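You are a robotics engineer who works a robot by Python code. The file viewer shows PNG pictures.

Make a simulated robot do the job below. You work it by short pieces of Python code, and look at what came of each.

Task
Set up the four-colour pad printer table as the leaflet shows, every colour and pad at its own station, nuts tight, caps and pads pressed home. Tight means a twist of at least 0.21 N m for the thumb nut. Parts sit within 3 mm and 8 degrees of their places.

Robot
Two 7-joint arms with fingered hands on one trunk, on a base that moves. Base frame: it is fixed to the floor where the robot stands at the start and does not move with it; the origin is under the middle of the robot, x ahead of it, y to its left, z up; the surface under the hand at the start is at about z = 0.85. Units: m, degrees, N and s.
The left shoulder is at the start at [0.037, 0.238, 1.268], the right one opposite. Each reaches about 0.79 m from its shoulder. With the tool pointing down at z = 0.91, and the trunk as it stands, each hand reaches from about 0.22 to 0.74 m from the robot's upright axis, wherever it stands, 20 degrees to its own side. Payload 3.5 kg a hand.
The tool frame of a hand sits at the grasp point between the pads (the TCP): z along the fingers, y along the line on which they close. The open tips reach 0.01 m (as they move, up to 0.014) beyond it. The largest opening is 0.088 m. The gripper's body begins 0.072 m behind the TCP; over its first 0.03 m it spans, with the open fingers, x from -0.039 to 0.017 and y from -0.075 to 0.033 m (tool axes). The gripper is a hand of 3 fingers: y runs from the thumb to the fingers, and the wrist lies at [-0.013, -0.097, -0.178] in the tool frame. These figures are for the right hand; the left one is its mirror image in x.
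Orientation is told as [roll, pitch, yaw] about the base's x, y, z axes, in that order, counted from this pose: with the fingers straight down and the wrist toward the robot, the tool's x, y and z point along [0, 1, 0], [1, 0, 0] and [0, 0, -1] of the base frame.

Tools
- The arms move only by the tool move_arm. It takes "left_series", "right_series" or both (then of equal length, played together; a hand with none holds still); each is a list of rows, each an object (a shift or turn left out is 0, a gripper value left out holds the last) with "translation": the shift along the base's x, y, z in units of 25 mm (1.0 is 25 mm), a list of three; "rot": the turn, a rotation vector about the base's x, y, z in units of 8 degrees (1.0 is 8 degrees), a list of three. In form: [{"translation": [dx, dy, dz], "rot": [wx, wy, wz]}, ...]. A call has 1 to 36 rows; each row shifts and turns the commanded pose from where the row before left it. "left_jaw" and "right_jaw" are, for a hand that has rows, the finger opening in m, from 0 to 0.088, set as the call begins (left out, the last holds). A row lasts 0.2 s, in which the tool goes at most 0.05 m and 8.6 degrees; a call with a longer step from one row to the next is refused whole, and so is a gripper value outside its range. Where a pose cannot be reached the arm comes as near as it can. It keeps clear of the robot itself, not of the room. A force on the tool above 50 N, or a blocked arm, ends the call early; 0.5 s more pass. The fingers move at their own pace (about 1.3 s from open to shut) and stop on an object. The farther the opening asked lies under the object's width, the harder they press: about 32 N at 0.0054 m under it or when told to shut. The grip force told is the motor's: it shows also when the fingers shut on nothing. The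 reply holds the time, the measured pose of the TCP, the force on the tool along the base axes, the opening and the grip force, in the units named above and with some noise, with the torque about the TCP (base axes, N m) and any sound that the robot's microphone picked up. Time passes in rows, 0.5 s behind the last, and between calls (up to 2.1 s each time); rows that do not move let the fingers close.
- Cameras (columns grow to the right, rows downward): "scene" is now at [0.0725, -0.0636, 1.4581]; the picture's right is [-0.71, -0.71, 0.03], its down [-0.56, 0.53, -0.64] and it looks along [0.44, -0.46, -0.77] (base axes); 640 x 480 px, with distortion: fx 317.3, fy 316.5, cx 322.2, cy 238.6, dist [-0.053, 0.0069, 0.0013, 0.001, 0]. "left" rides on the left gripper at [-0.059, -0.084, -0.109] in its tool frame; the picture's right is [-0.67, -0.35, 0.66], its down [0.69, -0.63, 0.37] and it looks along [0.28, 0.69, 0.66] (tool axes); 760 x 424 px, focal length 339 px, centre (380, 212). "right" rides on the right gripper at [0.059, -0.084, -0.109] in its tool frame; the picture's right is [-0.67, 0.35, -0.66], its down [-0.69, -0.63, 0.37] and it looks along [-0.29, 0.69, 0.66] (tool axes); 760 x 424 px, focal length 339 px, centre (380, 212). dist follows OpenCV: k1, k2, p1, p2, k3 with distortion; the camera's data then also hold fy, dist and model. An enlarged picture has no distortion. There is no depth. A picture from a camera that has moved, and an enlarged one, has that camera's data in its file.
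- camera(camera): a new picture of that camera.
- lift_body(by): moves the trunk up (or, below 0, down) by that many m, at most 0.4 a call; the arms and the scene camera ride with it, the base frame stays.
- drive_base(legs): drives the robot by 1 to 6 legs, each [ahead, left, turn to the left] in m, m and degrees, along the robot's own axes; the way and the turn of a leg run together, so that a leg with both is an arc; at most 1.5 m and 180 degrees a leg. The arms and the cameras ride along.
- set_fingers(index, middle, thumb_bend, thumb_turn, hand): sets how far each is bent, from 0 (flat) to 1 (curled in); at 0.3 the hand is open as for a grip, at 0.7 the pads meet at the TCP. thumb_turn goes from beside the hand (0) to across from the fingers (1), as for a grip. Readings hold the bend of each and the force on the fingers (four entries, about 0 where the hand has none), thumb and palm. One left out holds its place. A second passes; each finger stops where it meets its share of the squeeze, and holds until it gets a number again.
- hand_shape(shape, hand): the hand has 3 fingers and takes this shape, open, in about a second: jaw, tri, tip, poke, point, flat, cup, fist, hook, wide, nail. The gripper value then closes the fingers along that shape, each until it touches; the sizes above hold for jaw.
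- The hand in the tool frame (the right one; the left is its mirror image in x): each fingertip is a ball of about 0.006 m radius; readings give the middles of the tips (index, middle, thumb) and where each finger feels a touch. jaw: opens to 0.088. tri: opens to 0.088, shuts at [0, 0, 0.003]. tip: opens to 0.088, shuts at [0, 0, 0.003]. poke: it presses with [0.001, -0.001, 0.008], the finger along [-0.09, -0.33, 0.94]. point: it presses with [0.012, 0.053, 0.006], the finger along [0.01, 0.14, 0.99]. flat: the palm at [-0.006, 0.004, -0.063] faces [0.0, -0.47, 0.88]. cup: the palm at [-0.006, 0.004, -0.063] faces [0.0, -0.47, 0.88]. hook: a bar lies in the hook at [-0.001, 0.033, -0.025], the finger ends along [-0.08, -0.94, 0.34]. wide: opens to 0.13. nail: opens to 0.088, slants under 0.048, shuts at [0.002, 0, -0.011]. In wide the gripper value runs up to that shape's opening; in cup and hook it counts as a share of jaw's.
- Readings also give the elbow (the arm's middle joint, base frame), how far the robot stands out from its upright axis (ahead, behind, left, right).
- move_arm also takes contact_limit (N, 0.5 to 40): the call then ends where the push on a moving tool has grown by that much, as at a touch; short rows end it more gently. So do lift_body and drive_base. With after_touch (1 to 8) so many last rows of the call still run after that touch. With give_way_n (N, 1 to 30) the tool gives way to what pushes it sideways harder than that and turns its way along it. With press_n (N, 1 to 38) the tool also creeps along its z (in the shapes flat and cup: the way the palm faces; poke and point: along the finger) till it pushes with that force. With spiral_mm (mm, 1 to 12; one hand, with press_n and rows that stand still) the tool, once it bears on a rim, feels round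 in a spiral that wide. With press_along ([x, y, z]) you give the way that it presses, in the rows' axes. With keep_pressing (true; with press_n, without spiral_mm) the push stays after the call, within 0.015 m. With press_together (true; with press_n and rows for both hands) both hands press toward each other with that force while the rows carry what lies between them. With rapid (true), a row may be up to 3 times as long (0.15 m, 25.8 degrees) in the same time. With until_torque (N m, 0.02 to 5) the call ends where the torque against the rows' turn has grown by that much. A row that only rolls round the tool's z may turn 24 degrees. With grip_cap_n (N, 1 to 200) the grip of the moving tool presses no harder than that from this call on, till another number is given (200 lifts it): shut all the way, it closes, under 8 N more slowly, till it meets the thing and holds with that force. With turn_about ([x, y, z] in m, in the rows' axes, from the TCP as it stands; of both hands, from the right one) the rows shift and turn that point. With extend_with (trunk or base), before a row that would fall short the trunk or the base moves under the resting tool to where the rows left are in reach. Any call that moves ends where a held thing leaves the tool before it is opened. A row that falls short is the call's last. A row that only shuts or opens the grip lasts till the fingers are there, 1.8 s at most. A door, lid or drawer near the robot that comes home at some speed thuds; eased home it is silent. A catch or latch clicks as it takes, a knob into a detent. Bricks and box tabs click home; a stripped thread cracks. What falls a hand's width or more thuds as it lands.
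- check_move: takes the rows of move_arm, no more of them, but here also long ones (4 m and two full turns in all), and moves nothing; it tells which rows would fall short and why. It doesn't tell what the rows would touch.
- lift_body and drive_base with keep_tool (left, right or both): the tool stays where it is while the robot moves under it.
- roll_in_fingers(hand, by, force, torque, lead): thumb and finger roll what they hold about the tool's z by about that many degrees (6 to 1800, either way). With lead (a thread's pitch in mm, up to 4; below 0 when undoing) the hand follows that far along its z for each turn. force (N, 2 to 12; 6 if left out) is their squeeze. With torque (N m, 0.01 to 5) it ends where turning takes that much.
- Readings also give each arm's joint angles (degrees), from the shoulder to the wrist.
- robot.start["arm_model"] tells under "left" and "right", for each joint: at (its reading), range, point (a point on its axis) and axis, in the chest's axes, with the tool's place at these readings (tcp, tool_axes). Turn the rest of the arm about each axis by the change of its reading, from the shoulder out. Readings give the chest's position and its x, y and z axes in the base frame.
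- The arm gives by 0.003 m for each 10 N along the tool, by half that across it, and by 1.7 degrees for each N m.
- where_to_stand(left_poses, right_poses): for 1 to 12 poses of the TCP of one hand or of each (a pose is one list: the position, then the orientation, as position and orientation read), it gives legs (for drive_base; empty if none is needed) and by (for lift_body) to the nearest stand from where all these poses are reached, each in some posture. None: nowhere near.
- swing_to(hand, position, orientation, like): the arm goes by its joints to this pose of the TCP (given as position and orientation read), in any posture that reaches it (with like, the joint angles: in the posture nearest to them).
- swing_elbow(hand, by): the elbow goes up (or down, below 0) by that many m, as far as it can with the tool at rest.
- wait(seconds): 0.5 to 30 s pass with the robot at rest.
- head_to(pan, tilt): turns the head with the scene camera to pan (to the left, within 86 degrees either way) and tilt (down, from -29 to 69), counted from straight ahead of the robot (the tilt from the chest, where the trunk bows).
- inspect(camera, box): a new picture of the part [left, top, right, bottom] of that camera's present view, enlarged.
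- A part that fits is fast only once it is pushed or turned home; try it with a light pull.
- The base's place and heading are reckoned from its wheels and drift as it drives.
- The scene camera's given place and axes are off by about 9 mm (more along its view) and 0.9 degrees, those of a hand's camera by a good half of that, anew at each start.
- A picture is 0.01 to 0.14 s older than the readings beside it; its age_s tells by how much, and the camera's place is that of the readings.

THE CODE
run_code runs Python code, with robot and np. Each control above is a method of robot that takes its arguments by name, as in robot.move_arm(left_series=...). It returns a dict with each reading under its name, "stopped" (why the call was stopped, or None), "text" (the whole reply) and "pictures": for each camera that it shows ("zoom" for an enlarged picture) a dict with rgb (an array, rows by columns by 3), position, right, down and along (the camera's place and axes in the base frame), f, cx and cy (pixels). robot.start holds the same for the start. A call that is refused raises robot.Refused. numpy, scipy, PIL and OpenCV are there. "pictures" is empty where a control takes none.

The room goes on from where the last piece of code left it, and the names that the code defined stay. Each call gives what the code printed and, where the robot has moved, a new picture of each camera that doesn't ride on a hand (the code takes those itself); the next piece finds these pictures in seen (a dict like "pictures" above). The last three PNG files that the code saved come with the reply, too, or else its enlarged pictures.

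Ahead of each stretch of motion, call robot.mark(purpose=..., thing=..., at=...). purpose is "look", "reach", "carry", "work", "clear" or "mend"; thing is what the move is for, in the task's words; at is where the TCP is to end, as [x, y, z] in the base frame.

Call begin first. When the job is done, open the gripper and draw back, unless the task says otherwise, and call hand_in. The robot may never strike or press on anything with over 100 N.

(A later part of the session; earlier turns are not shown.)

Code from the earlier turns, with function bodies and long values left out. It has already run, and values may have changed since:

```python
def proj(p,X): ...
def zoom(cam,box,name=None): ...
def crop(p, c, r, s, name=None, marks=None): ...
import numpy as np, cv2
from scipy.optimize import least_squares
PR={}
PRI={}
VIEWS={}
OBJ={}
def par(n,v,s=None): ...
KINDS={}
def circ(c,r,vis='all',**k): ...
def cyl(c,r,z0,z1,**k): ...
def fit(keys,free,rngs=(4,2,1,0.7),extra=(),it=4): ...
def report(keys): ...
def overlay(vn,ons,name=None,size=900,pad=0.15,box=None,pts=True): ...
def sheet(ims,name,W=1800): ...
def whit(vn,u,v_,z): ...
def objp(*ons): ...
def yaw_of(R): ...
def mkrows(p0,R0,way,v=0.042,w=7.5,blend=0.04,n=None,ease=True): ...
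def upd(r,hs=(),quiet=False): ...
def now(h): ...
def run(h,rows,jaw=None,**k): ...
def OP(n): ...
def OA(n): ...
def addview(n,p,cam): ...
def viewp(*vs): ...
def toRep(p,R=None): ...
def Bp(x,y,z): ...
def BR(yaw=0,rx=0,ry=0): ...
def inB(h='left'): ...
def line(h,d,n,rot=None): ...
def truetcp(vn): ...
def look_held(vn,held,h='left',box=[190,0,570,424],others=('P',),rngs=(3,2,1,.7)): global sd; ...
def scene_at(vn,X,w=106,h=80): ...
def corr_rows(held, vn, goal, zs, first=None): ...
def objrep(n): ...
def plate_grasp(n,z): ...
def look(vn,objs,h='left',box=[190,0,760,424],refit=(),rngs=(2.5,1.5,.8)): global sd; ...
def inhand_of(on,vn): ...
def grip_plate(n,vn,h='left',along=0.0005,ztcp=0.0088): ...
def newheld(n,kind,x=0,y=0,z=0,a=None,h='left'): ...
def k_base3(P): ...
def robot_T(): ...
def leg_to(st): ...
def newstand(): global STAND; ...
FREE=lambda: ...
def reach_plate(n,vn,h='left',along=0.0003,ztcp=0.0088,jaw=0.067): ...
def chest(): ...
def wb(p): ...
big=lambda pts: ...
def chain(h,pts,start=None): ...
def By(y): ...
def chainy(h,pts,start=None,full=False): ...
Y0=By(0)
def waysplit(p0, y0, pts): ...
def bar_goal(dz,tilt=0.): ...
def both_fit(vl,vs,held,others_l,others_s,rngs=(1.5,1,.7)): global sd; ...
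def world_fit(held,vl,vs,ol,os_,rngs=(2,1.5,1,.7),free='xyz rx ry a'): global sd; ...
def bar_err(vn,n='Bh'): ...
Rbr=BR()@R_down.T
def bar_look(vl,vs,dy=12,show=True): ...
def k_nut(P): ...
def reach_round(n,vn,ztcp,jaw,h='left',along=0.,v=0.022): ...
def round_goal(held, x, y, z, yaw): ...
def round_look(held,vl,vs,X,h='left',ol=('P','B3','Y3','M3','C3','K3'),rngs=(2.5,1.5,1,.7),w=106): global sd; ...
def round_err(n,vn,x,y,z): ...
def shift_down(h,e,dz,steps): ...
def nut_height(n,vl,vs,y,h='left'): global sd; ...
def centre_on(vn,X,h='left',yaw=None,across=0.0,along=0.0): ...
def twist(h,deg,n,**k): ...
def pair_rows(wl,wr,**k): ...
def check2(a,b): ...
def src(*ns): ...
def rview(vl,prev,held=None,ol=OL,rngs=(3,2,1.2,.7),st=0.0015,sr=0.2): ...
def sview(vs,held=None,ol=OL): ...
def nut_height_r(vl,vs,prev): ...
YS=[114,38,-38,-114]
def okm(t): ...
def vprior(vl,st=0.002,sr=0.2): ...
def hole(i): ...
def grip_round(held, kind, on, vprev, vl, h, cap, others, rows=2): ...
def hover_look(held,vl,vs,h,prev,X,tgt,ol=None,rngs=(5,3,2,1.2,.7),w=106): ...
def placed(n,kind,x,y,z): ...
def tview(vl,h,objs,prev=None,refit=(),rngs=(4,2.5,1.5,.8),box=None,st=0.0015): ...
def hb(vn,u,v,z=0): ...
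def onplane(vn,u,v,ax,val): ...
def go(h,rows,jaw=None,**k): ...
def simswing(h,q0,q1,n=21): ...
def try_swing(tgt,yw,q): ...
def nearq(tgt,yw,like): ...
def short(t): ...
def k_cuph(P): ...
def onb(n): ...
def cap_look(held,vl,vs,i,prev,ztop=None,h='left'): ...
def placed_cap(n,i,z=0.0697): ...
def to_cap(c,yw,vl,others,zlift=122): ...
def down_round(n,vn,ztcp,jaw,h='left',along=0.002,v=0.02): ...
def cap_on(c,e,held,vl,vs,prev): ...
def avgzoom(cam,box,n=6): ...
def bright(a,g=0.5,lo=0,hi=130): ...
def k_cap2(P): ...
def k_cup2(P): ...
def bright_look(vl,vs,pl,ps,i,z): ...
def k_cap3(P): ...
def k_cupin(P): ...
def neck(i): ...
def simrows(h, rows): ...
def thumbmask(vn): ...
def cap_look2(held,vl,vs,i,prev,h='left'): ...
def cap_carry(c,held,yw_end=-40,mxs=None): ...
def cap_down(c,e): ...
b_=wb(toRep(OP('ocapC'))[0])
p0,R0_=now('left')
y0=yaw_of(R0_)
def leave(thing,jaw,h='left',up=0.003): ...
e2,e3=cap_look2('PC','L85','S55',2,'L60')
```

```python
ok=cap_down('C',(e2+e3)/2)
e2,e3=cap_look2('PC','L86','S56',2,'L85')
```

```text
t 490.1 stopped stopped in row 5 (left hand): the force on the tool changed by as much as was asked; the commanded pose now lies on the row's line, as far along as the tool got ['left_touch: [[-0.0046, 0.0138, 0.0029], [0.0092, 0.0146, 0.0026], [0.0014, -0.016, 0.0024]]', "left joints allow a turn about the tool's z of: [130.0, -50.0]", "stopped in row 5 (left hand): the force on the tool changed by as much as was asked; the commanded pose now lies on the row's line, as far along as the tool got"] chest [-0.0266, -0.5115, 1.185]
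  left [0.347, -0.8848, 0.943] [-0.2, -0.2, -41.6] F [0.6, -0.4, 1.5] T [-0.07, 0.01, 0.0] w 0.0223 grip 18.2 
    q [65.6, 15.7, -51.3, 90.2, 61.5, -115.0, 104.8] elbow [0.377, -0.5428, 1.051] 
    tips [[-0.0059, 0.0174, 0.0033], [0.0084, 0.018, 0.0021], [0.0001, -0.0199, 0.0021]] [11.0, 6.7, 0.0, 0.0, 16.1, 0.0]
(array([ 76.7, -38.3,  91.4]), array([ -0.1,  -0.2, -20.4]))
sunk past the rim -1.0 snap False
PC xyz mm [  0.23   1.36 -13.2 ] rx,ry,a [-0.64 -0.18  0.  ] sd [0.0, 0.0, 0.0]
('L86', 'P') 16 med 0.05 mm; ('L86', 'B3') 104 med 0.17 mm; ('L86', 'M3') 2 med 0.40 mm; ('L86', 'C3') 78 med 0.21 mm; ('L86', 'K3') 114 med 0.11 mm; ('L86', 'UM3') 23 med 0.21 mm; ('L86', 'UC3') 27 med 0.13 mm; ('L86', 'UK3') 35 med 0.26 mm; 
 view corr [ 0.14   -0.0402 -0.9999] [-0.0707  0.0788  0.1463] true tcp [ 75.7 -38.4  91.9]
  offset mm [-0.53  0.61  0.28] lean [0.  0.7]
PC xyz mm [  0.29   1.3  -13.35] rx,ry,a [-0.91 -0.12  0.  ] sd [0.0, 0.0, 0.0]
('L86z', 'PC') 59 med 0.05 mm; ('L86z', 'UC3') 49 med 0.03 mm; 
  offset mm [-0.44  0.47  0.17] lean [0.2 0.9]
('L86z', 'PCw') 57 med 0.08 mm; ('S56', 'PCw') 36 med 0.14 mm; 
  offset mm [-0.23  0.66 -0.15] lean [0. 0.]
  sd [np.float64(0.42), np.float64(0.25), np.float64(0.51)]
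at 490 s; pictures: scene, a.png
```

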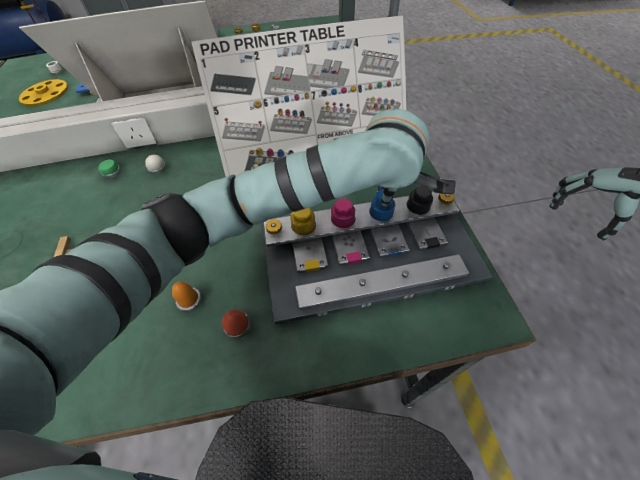

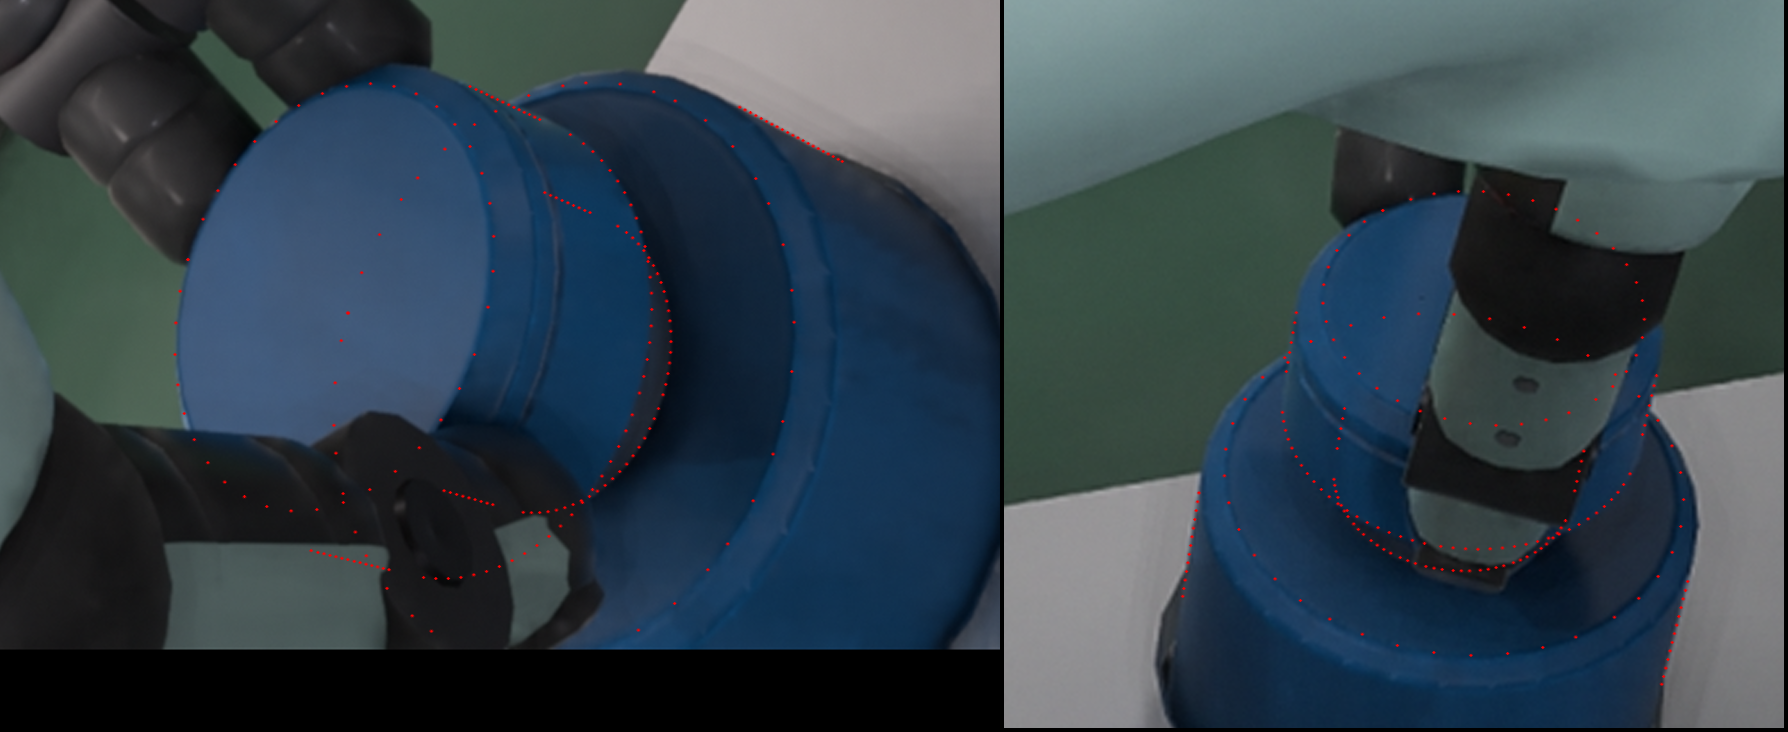

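```python
robot.mark(purpose='work',thing='press the blue cap home',at=[float(x) for x in now('left')[0]-[0,0,.01]])
z0=inB('left')[0][2]
r=run('left',line('left',Rbr@np.array([0.0004,-0.0008,0]),2)+[{}]*4,press_n=5);print(inB('left'))
if z0-inB('left')[0][2]>2.2:
    r=run('left',[{}]*7,press_n=12);print(inB('left'))
e2,e3=cap_look2('PC','L87','S57',2,'L86')
```

```text
t 491.7 stopped None ['left_mean force: [0.1, -0.06, 0.02]', 'left_touch: [[-0.005, 0.0139, 0.0029], [0.0074, 0.0145, 0.004], [-0.0011, -0.0147, 0.0017]]', 'right_mean force: [0.0, -0.16, 0.41]', "left joints allow a turn about the tool's z of: [130.0, -60.0]"] chest [-0.0266, -0.5113, 1.1851]
  left [0.3468, -0.8847, 0.9324] [-0.2, -0.2, -41.6] F [-0.2, 0.2, 0.0] T [-0.03, -0.02, -0.02] w 0.0224 grip 17.6 
    q [65.0, 15.5, -52.0, 89.4, 60.1, -113.3, 104.2] elbow [0.3742, -0.5419, 1.0498] 
    tips [[-0.0059, 0.0174, 0.0033], [0.0084, 0.018, 0.0021], [-0.0013, -0.0198, 0.0023]] [11.1, 6.2, 0.0, 0.1, 16.4, 0.1]
(array([ 78. , -40.6,  81.9]), array([ -0.1,  -0.1, -20.4]))
t 493.2 stopped None ['left_mean force: [0.62, 0.52, 10.31]', 'left_touch: [[-0.005, 0.0141, 0.0035], [0.0078, 0.0141, 0.0029], [-0.0004, -0.016, 0.0021]]', 'right_mean force: [0.31, -0.11, -0.01]', "left joints allow a turn about the tool's z of: [130.0, -60.0]", 'heard: snap'] chest [-0.0279, -0.5097, 1.1838]
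  left [0.3471, -0.885, 0.9312] [-0.2, -0.5, -41.7] F [2.0, 0.5, 10.6] T [0.0, -0.03, 0.02] w 0.0223 grip 17.8 
    q [64.9, 15.5, -52.1, 89.0, 59.4, -112.6, 103.9] elbow [0.3741, -0.541, 1.0471] 
    tips [[-0.0059, 0.0174, 0.0033], [0.0084, 0.018, 0.0021], [-0.0008, -0.0194, 0.0018]] [11.1, 8.2, 0.1, 0.0, 18.7, 0.1]
(array([ 76.9, -39.4,  81. ]), array([ -0.3,  -0.4, -20.3]))
PC xyz mm [  1.06   1.68 -12.93] rx,ry,a [-0.44 -0.2   0.  ] sd [0.0, 0.0, 0.0]
('L87', 'P') 18 med 0.06 mm; ('L87', 'B3') 103 med 0.16 mm; ('L87', 'M3') 2 med 0.57 mm; ('L87', 'C3') 78 med 0.21 mm; ('L87', 'K3') 117 med 0.11 mm; ('L87', 'UM3') 24 med 0.24 mm; ('L87', 'UC3') 20 med 0.26 mm; ('L87', 'UK3') 36 med 0.20 mm; 
 view corr [ 0.2351  0.4888 -1.0552] [-0.1051  0.1088  0.2191] true tcp [ 75.6 -39.   81.2]
  offset mm [  0.27   0.01 -10.15] lean [-0.2  0.7]
PC xyz mm [  0.96   1.66 -12.92] rx,ry,a [-0.34 -0.17  0.  ] sd [0.0, 0.0, 0.0]
('L87z', 'PC') 51 med 0.04 mm; ('L87z', 'UC3') 22 med 0.07 mm; 
  offset mm [  0.19  -0.12 -10.13] lean [-0.2  0.6]
('L87z', 'PCw') 50 med 0.05 mm; ('S57', 'PCw') 24 med 0.09 mm; 
  offset mm [  0.11  -0.04 -10.04] lean [0. 0.]
  sd [np.float64(0.45), np.float64(0.26), np.float64(0.53)]
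at 493 s; pictures: scene, a.png
```

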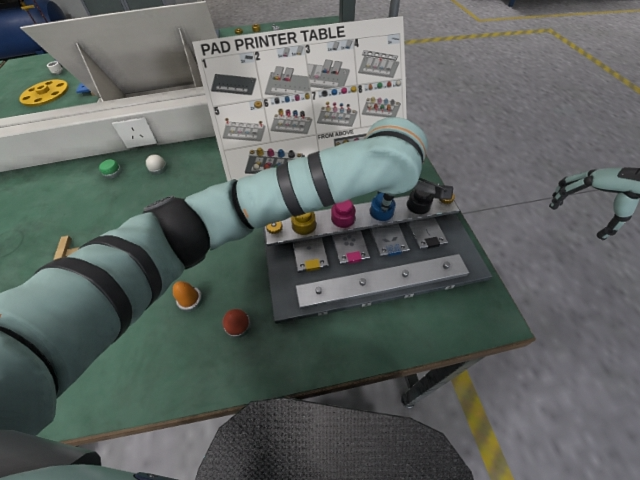

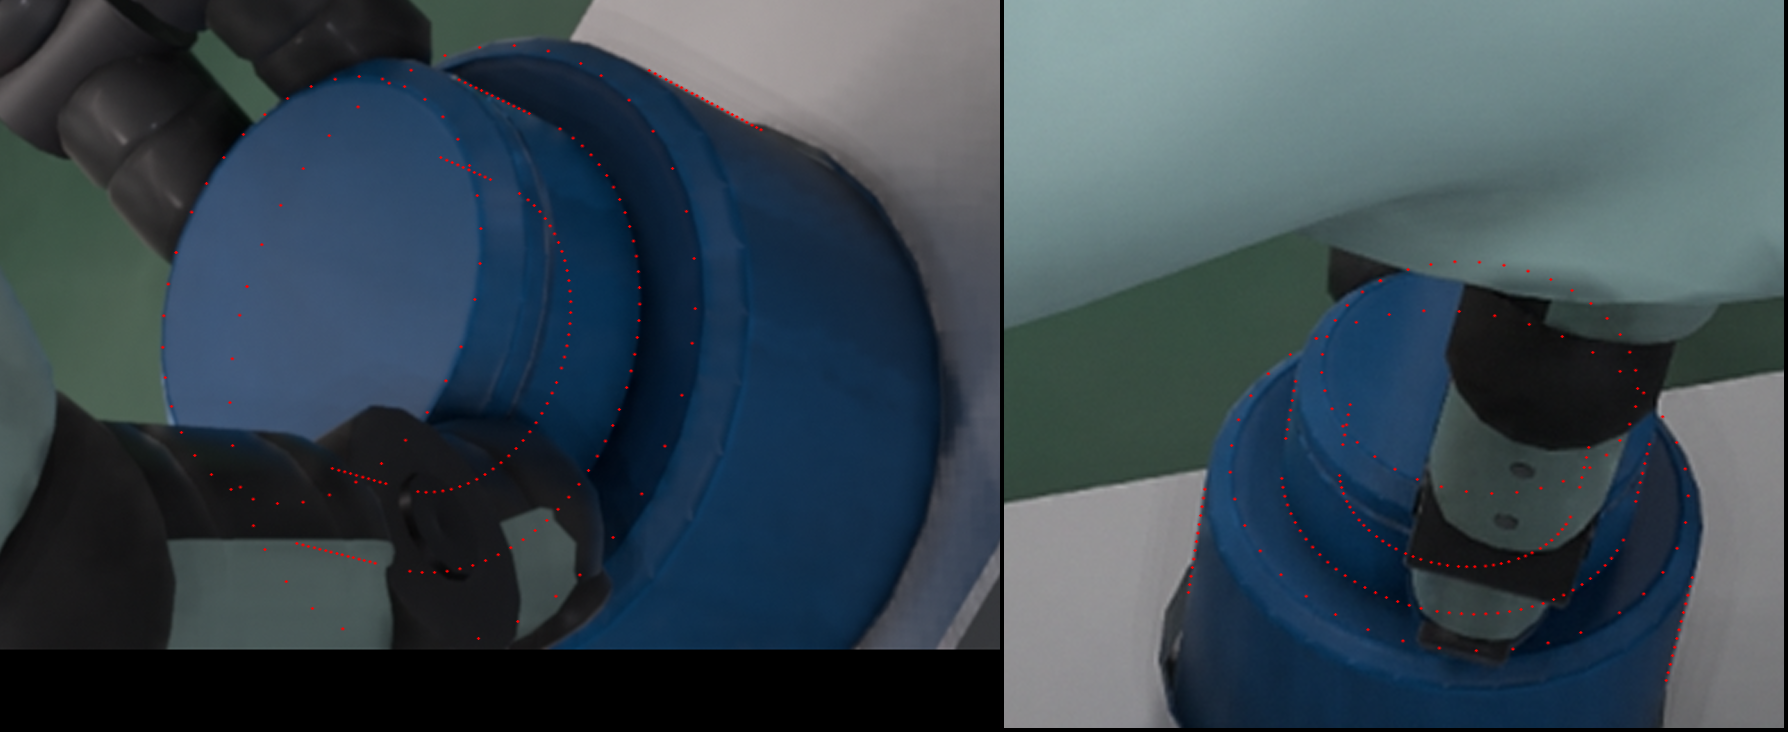

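```python
placed_cap('PC3',2,0.0688)
base=robot.camera(camera='scene')['pictures']['scene'];ims=[]
for n in('opadW','opadR2','opadG','opadO'):
    u,v=proj(base,toRep(OP(n))[0]+[0,0,.02]);ims.append(zoom('scene',[u-28,v-21,u+28,v+21])['rgb'])
sheet(ims,'a.png',W=1300)
sheet([crop(VIEWS['L54'],(40,680),(60,80),5),crop(VIEWS['L60'],(240,290),(110,110),3.6),crop(VIEWS['R12'],(830,130),(100,130),3.1)],'b.png',W=2100)
sheet([crop(VIEWS['L59'],(880,630),(130,130),3),crop(VIEWS['L82'],(250,190),(130,150),2.6)],'c.png',W=1600)
```

```text
at 493 s; pictures: a.png, c.png
```

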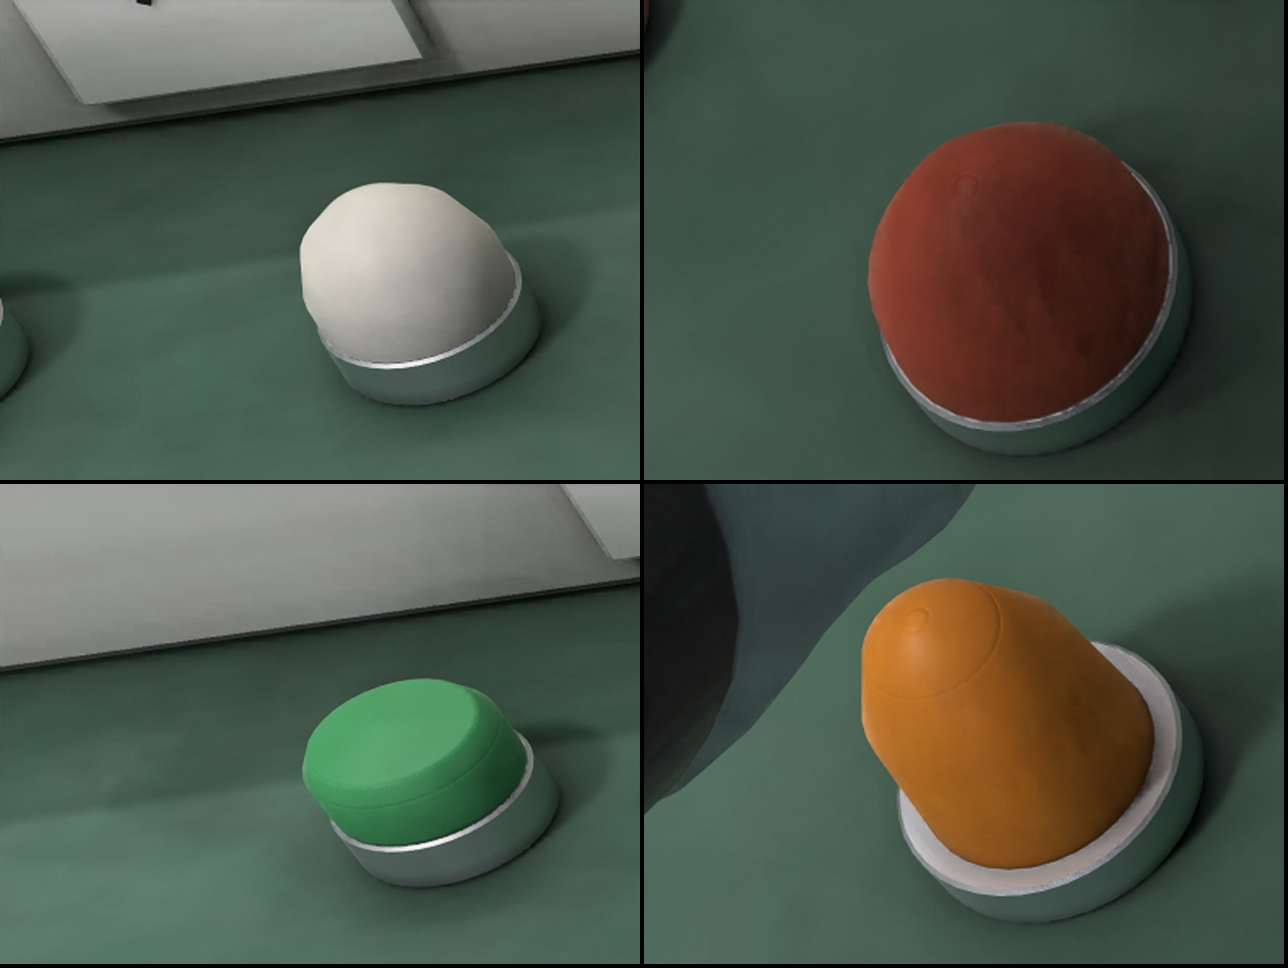

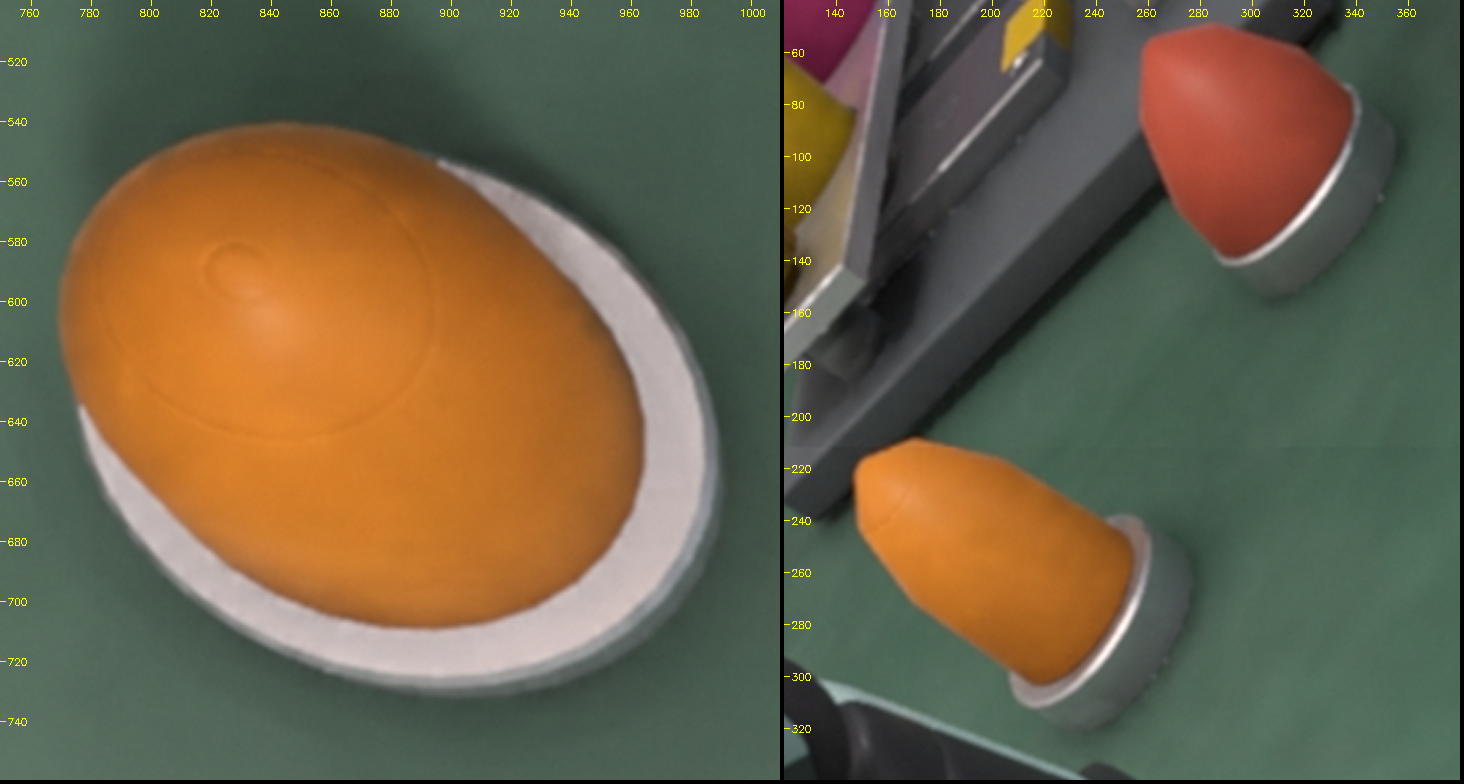

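```python
def tipz(vn,u,v,n):
    q=onb(n)*1e3;a=hb(vn,u,v,0).astype(float);b=hb(vn,u,v,0.1).astype(float);d=b-a;t=((q[:2]-a[:2])@d[:2])/(d[:2]@d[:2]);return round(t*100,1)
print('orange tip',tipz('L82',148,219,'opadO'),tipz('L59',829,590,'opadO'),'red',tipz('L82',258,57,'opadR2'))
print(np.round(onb('opadW')*1e3),np.round(onb('opadG')*1e3),np.round(onb('opadR2')*1e3),np.round(onb('opadO')*1e3))
W_,G_,R2_,O_=[wb(toRep(OP(n))[0]) for n in('opadW','opadG','opadR2','opadO')]
for nm,b_,i,yws in(('white',W_,0,(-10,5,20)),('green',G_,2,(5,15,25))):
  for yw in yws:
    s=''
    for ye in(-20,-40,-60):
        mid=(Bp(170,330,125),Y0+(yw-30)/2)
        t=chainy('left',[(Bp(77,-38,122),Y0-20),mid,(Bp(b_[0],b_[1],85),Y0+yw),(Bp(b_[0],b_[1],10),Y0+yw),(Bp(b_[0]-10,b_[1]-5,70),Y0+yw),mid,(Bp(-58,YS[i],110),Y0+ye),(Bp(-58,YS[i],38),Y0+ye)])
        s+=' | %d %s'%(ye,short(t))
    print(nm,yw,s)
for nm,b_,i in(('red',R2_,1),('orange',O_,3)):
  for yw in(40,55,70):
    s=''
    for ye in(20,40):
        t=chainy('right',[(Bp(-110,0,130),Y0+40),(Bp(b_[0],b_[1],100),Y0+yw),(Bp(b_[0],b_[1],10),Y0+yw),(Bp(b_[0],b_[1],80),Y0+yw),(Bp(-58,YS[i],90),Y0+ye),(Bp(-58,YS[i],38),Y0+ye)])
        s+=' | %d %s'%(ye,short(t))
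    print(nm,yw,s)
```

```text
orange tip 60.8 61.6 red 47.8
[362. 432.   0.] [376. 546.   0.] [-77. 257.   0.] [-13. 339.   0.]
white -10  | -20 ok | -40 ok | -60 ok
white 5  | -20 ok | -40 ok | -60 ok
white 20  | -20 ok | -40 ok | -60 ok
green 5  | -20 (row 4: the arm is stretched; short by 0.013 m and 0.0  | -40 (row 4: the arm is stretched; short by 0.013 m and 0.0  | -60 (row 4: the arm is stretched; short by 0.013 m and 0.0 
green 15  | -20 ok | -40 ok | -60 ok
green 25  | -20 ok | -40 ok | -60 ok
red 40  | 20 (row 2: the arm would meet the other arm; short by 0.046 m and 0.0  | 40 (row 2: the arm would meet the other arm; short by 0.046 m and 0.0 
red 55  | 20 (row 2: the arm would meet the other arm; short by 0.049 m and 2.0  | 40 (row 2: the arm would meet the other arm; short by 0.049 m and 2.0 
red 70  | 20 (row 2: the arm would meet the other arm; short by 0.05 m and 6.0  | 40 (row 2: the arm would meet the other arm; short by 0.05 m and 6.0 
orange 40  | 20 (row 2: the arm would meet the other arm; short by 0.194 m and 0.0  | 40 (row 2: the arm would meet the other arm; short by 0.194 m and 0.0 
orange 55  | 20 (row 2: the arm would meet the other arm; short by 0.192 m and 9.0  | 40 (row 2: the arm would meet the other arm; short by 0.192 m and 9.0 
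orange 70  | 20 (row 2: the arm would meet the other arm; short by 0.19 m and 16.0  | 40 (row 2: the arm would meet the other arm; short by 0.19 m and 16.0
at 493 s; pictures: scene
```

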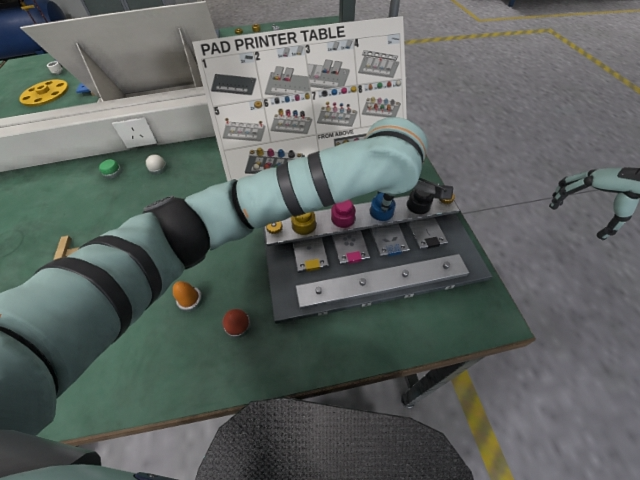

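```python
pl,Rl=now('left');yl=yaw_of(Rl);pr,Rr=now('right');yr=yaw_of(Rr);bl=wb(pl)
wl=[(Bp(bl[0],bl[1],124),yl),(Bp(170,330,125),Y0-5),(Bp(G_[0]-8,G_[1]-5,78),Y0+15)]
def rows_of(p,y,pts):
    rows=[]
    for q,yq in pts: rows.append({'translation':[float(a) for a in(np.array(q)-p)/.025],'rot':[0,0,float((yq-y)/8)]});p,y=np.array(q),yq
    return rows
for yw in(45,60,75):
    wr=[(Bp(-95,-40,135),Y0+35),(Bp(R2_[0],R2_[1],92),Y0+yw)]
    a,b=pair_rows(wl,wr,v=0.046,blend=0.025);check2(a,b)
    rest=[(Bp(R2_[0],R2_[1],10),Y0+yw),(Bp(R2_[0],R2_[1],70),Y0+yw),(Bp(-58,38,75),Y0+35),(Bp(-58,38,38),Y0+35),(Bp(-58,38,115),Y0+35),(Bp(O_[0],O_[1],100),Y0+yw+10),(Bp(O_[0],O_[1],10),Y0+yw+10),(Bp(O_[0],O_[1],110),Y0+yw+10),(Bp(-58,-114,110),Y0+30),(Bp(-58,-114,38),Y0+30)]
    rb=rows_of(Bp(R2_[0],R2_[1],92),Y0+yw,rest)
    check2(a+[{}]*len(rb),b+rb)
```

```text
17 rows: ['every row is in reach']
27 rows: ['every row is in reach']
17 rows: ['every row is in reach']
27 rows: ['every row is in reach']
17 rows: ['every row is in reach']
27 rows: ['every row is in reach']
at 493 s; pictures: scene
```

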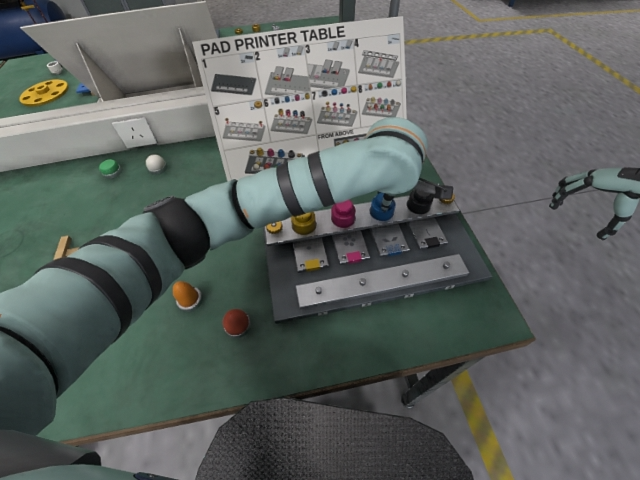

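```python
leave('blue cap',0.05,up=0.004)
pl,Rl=now('left');yl=yaw_of(Rl);bl=wb(pl)
wl=[(Bp(bl[0],bl[1],124),yl),(Bp(170,330,125),Y0-5),(Bp(G_[0]-8,G_[1]-5,78),Y0+15)]
for yw in(30,75):
    wr=[(Bp(-95,-40,135),Y0+28 if yw==30 else Y0+42),(Bp(R2_[0],R2_[1],92),Y0+yw)]
    a,b=pair_rows(wl,wr,v=0.046,blend=0.025)
    rest=[(Bp(R2_[0],R2_[1],10),Y0+yw),(Bp(R2_[0],R2_[1],70),Y0+yw),(Bp(-58,38,75),Y0+35),(Bp(-58,38,38),Y0+35),(Bp(-58,38,115),Y0+35),(Bp(O_[0],O_[1],100),Y0+60),(Bp(O_[0],O_[1],10),Y0+60),(Bp(O_[0],O_[1],110),Y0+60),(Bp(-58,-114,110),Y0+30),(Bp(-58,-114,38),Y0+30)]
    rb=rows_of(Bp(R2_[0],R2_[1],92),Y0+yw,rest)
    t=robot.check_move(left_series=a+[{}]*len(rb),right_series=b+rb)['text'].split('\n')[0];print(yw,t)
    if t.startswith('every'): break
assert t.startswith('every')
robot.mark(purpose='reach',thing='red pad (right hand); left hand leaves the blue cap for the green pad',at=[float(x) for x in Bp(R2_[0],R2_[1],10.5)])
upd(robot.move_arm(left_series=a,right_series=b,left_jaw=0.064,right_jaw=0.064),['left','right']);print(inB('left'),inB('right'))
def k_pad(P):
    R,H=P['pad.R'],P['pad.H']
    return cyl((0,0),R,0,H,tag='body',w=.6)+[circ((0,0,0),R,'near',tag='bot'),circ((0,0,H),R,'near',tag='top')]
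tview('R14','right',['opadR2','opadO'],None,['opadR2'],rngs=(5,3,2,1,.7),st=0.002)
overlay('R14',['opadR2','opadO','P'],'a.png',1000,box=(0,0,1140,848))
scene_at('S58',Bp(77,0,60),160,120);crop(VIEWS['S58'],(320,240),(320,240),2,'b.png');0
```

```text
t 494.5 stopped None ['left_mean force: [-0.3, 0.31, 1.48]', 'right_mean force: [0.16, 0.1, 0.25]', "left joints allow a turn about the tool's z of: [130.0, -60.0]"] chest [-0.0274, -0.5118, 1.1849]
  left [0.348, -0.8842, 0.93] [-0.2, -0.4, -41.6] F [-0.4, -0.2, 0.5] T [0.0, 0.0, 0.0] w 0.0477 grip 0.0 
    q [64.7, 15.6, -52.1, 89.2, 59.6, -112.6, 103.8] elbow [0.3735, -0.5439, 1.0459] 
    tips [[-0.0056, 0.03, 0.0025], [0.0092, 0.0301, 0.003], [-0.0001, -0.0323, 0.0023]] [0.1, 0.0, 0.0, 0.0, 0.0, 0.1]
30 every row is in reach
t 499.4 stopped None ["left joints allow a turn about the tool's z of: [30.0, -40.0]", "right joints allow a turn about the tool's z of: [50.0, -140.0]"] chest [-0.0241, -0.5083, 1.1832]
  left [0.8268, -0.4476, 0.9314] [0.1, 0.2, -5.9] F [-0.1, 0.2, -0.2] T [0.01, 0.0, -0.02] w 0.0617 grip 0.1 
    q [49.9, 57.2, -13.3, 44.9, 61.0, -72.0, 41.4] elbow [0.4578, -0.3268, 1.0991] 
    tips [[-0.0047, 0.0377, 0.0039], [0.0089, 0.0382, 0.0029], [-0.0003, -0.0393, 0.0019]] [0.0, 0.0, 0.1, 0.0, 0.0, 0.0]
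  right [0.3078, -0.5541, 0.9446] [0.0, 0.2, 9.3] F [-0.3, -0.3, -0.1] T [-0.02, 0.01, -0.01] w 0.0648 grip 0.0 
    q [73.3, 2.8, -71.4, 109.8, 67.4, -104.9, 94.8] elbow [0.1078, -0.8439, 1.0654] 
    tips [[0.0047, 0.038, 0.0028], [-0.0099, 0.0377, 0.0048], [0.0003, -0.0387, 0.0032]] [0.1, 0.1, 0.0, 0.0, 0.0, 0.0]
(array([366.3, 539.6,  79.9]), array([ 0.1,  0.1, 15.4])) (array([-77.6, 256.6,  92.3]), array([-0.2,  0.3, 30.1]))
('R14', 'opadR2') 59 med 0.18 mm; ('R14', 'opadO') 23 med 0.58 mm; 
 view corr [-1.6661 -0.7528 -1.6404] [ 0.0042 -0.0271  0.0402]
opadR2 in hand frame (across, along, up) mm [  3.   -2.2 -92.5] angles [ 0.2 -0.2 -9. ]
at 499 s; pictures: scene, a.png, b.png
```

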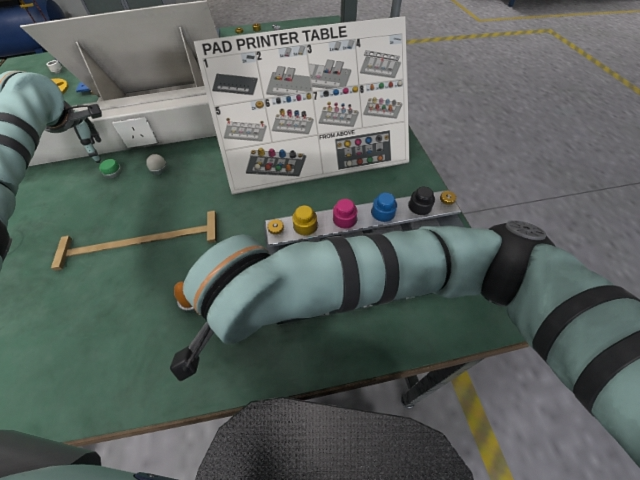

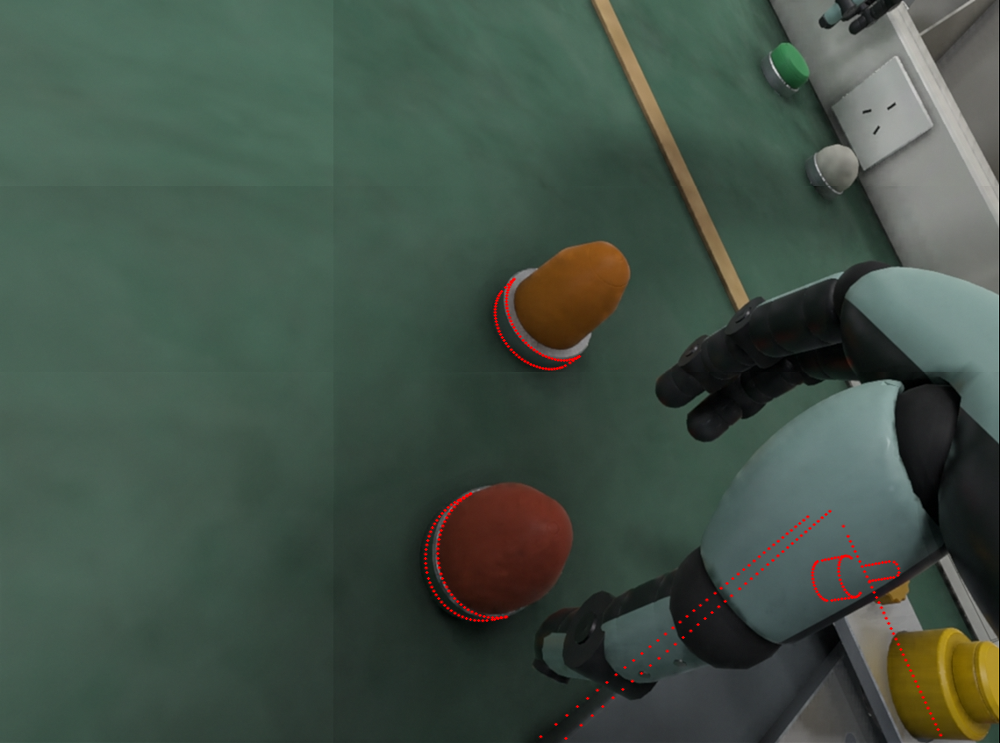

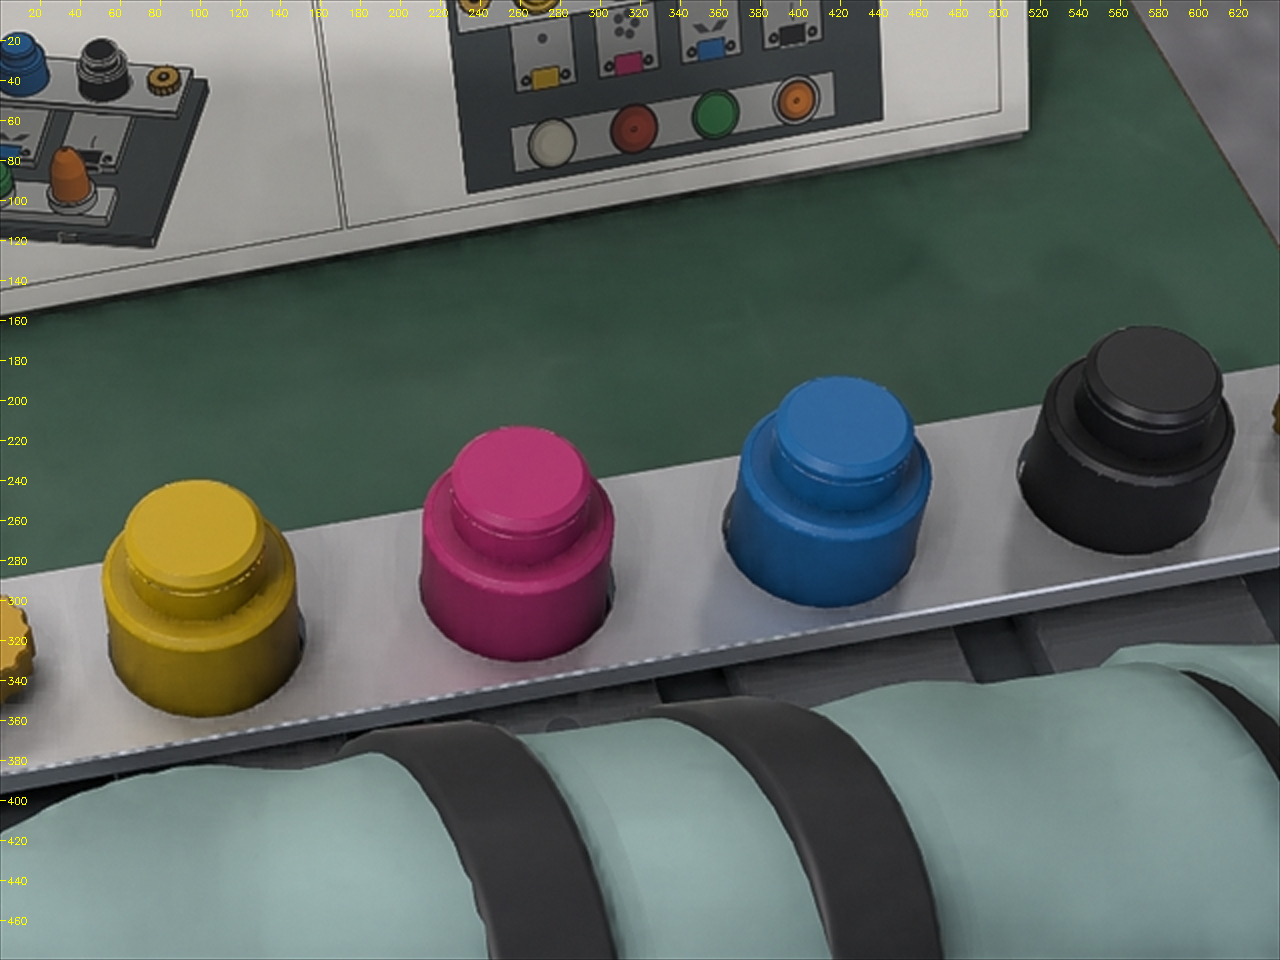

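```python
def hzoom(vz,vl,h,box,n=3,g=None):
    p=avgzoom(h,box,n);p['rgb']=np.clip(p['rgb'],0,255).astype(np.uint8) if g is None else bright(p['rgb'],*g);addview(vz,p,h)
    VIEWS[vz]['p']=VIEWS[vl]['p'];VIEWS[vz]['R']=VIEWS[vl]['R'];VIEWS[vz]['tcp']=VIEWS[vl]['tcp']
    for k_ in viewp(vz): PR[k_]=PR[k_.replace(vz,vl)];PRI[k_]=(PR[k_],0.0003 if '.t' in k_ else 0.001)
hzoom('R14a','R14','right',[205,262,365,351],g=(0.7,10,170));hzoom('R14b','R14','right',[235,128,395,217],g=(0.7,10,170))
sheet([overlay('R14a',['opadR2'],None,900,box=(100,0,680,424)),overlay('R14b',['opadO'],None,900,box=(100,0,680,424))],'a.png',W=1810)
```

```text
at 499 s; pictures: a.png
```

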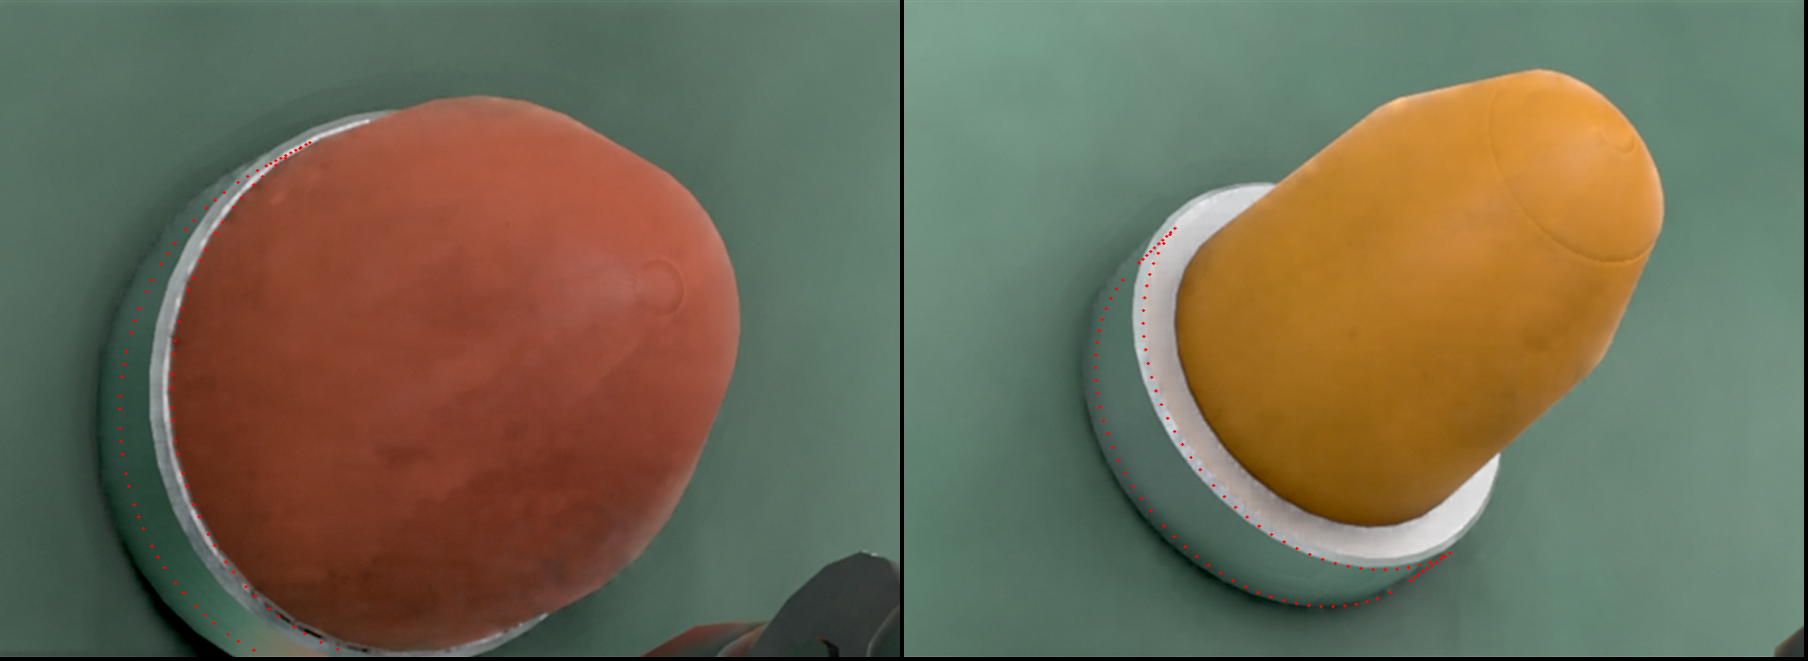

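```python
par('pad.H2',0.011,0.001)
PADD={'R':(0.0207,0.0478,0.002),'O':(0.0172,0.0612,0.0018),'W':(0.0207,None,None),'G':(0.0207,None,None)}
def mkpad(c):
    rs,zt,rt=PADD[c];par('pad%s.rs'%c,rs,0.001)
    if zt: par('pad%s.zt'%c,zt,0.002);par('pad%s.rt'%c,rt,0.0005)
    def kf(P):
        R,H=P['pad.R'],P['pad.H']
        o=cyl((0,0),R,0.001,H-.001,tag='body',w=.6)+[circ((0,0,0),R,'near',tag='bot',w=.7),circ((0,0,H),R,'near',tag='top'),circ((0,0,P['pad.H2']),P['pad%s.rs'%c],'near',tag='sil')]
        if zt: o.append(circ((0,0,P['pad%s.zt'%c]),P['pad%s.rt'%c],tag='tip',w=.5))
        return o
    KINDS['pad'+c]=kf
for c in PADD: mkpad(c)
for n,c in(('opadR2','R'),('opadO','O'),('opadW','W'),('opadG','G')): OBJ[n]['kind']='pad'+c
# start from points picked by eye on the rim's outer edge
def o2(x,y): return np.array([100+x*580/900,y*580/900])
ptsR=[o2(*q) for q in((150,395),(160,305),(195,225),(260,160),(330,120),(158,480),(190,560),(240,615))]
ptsO=[o2(x-904,y) for x,y in((1133,315),(1142,255),(1180,208),(1240,184),(1150,400),(1205,485),(1290,550),(1380,569),(1460,548),(1497,490))]
for n,vz,pts_ in(('opadR2','R14a',ptsR),('opadO','R14b',ptsO)):
    X=np.array([whit(vz,u,v,PR['zt']+PR['pad.H'])[:2] for u,v in pts_])
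    f_=least_squares(lambda c:np.linalg.norm(X-c[:2],axis=1)-c[2],np.r_[OP(n)[:2],.0218]);f2=least_squares(lambda c:np.linalg.norm(X-c[:2],axis=1)-PR['pad.R'],OP(n)[:2])
    print(n,(f_.x[:2]-OP(n)[:2])*1e3,f_.x[2]*1e3,(f2.x-OP(n)[:2])*1e3,np.round(f_.fun*1e3,2))
    PR[n+'.x'],PR[n+'.y']=f2.x
ks=[('R14a','opadR2'),('R14b','opadO')]
DP=['pad.R','pad.H','pad.H2','padR.rs','padR.zt','padR.rt','padO.rs','padO.zt','padO.rt']
sd=fit(ks,objp('opadR2','opadO')+DP,rngs=(.7,.5,.4));report(ks);print({k:round(PR[k]*1e3,2) for k in DP})
sheet([overlay('R14a',['opadR2'],None,900,box=(100,0,680,424)),overlay('R14b',['opadO'],None,900,box=(100,0,680,424))],'a.png',W=1810)
inhand_of('opadR2','R14')
```

```text
opadR2 [-0.9106  0.3779] 22.72844122991356 [-1.5497  1.2649] [-0.23  0.03  0.19 -0.12  0.02  0.01  0.19 -0.09]
opadO [-0.33    0.5641] 22.317960365857505 [-0.8171  0.582 ] [-0.08  0.17 -0.02 -0.07  0.01 -0.03  0.06 -0.24  0.29 -0.1 ]
('R14a', 'opadR2') 107 med 0.04 mm; ('R14b', 'opadO') 125 med 0.03 mm; 
{'pad.R': np.float64(21.9), 'pad.H': np.float64(10.49), 'pad.H2': np.float64(11.19), 'padR.rs': np.float64(20.78), 'padR.zt': np.float64(47.76), 'padR.rt': np.float64(1.99), 'padO.rs': np.float64(17.74), 'padO.zt': np.float64(61.01), 'padO.rt': np.float64(1.8)}
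opadR2 in hand frame (across, along, up) mm [  1.9  -0.8 -92.5] angles [ 0.2 -0.2 -9. ]
at 499 s; pictures: a.png
```

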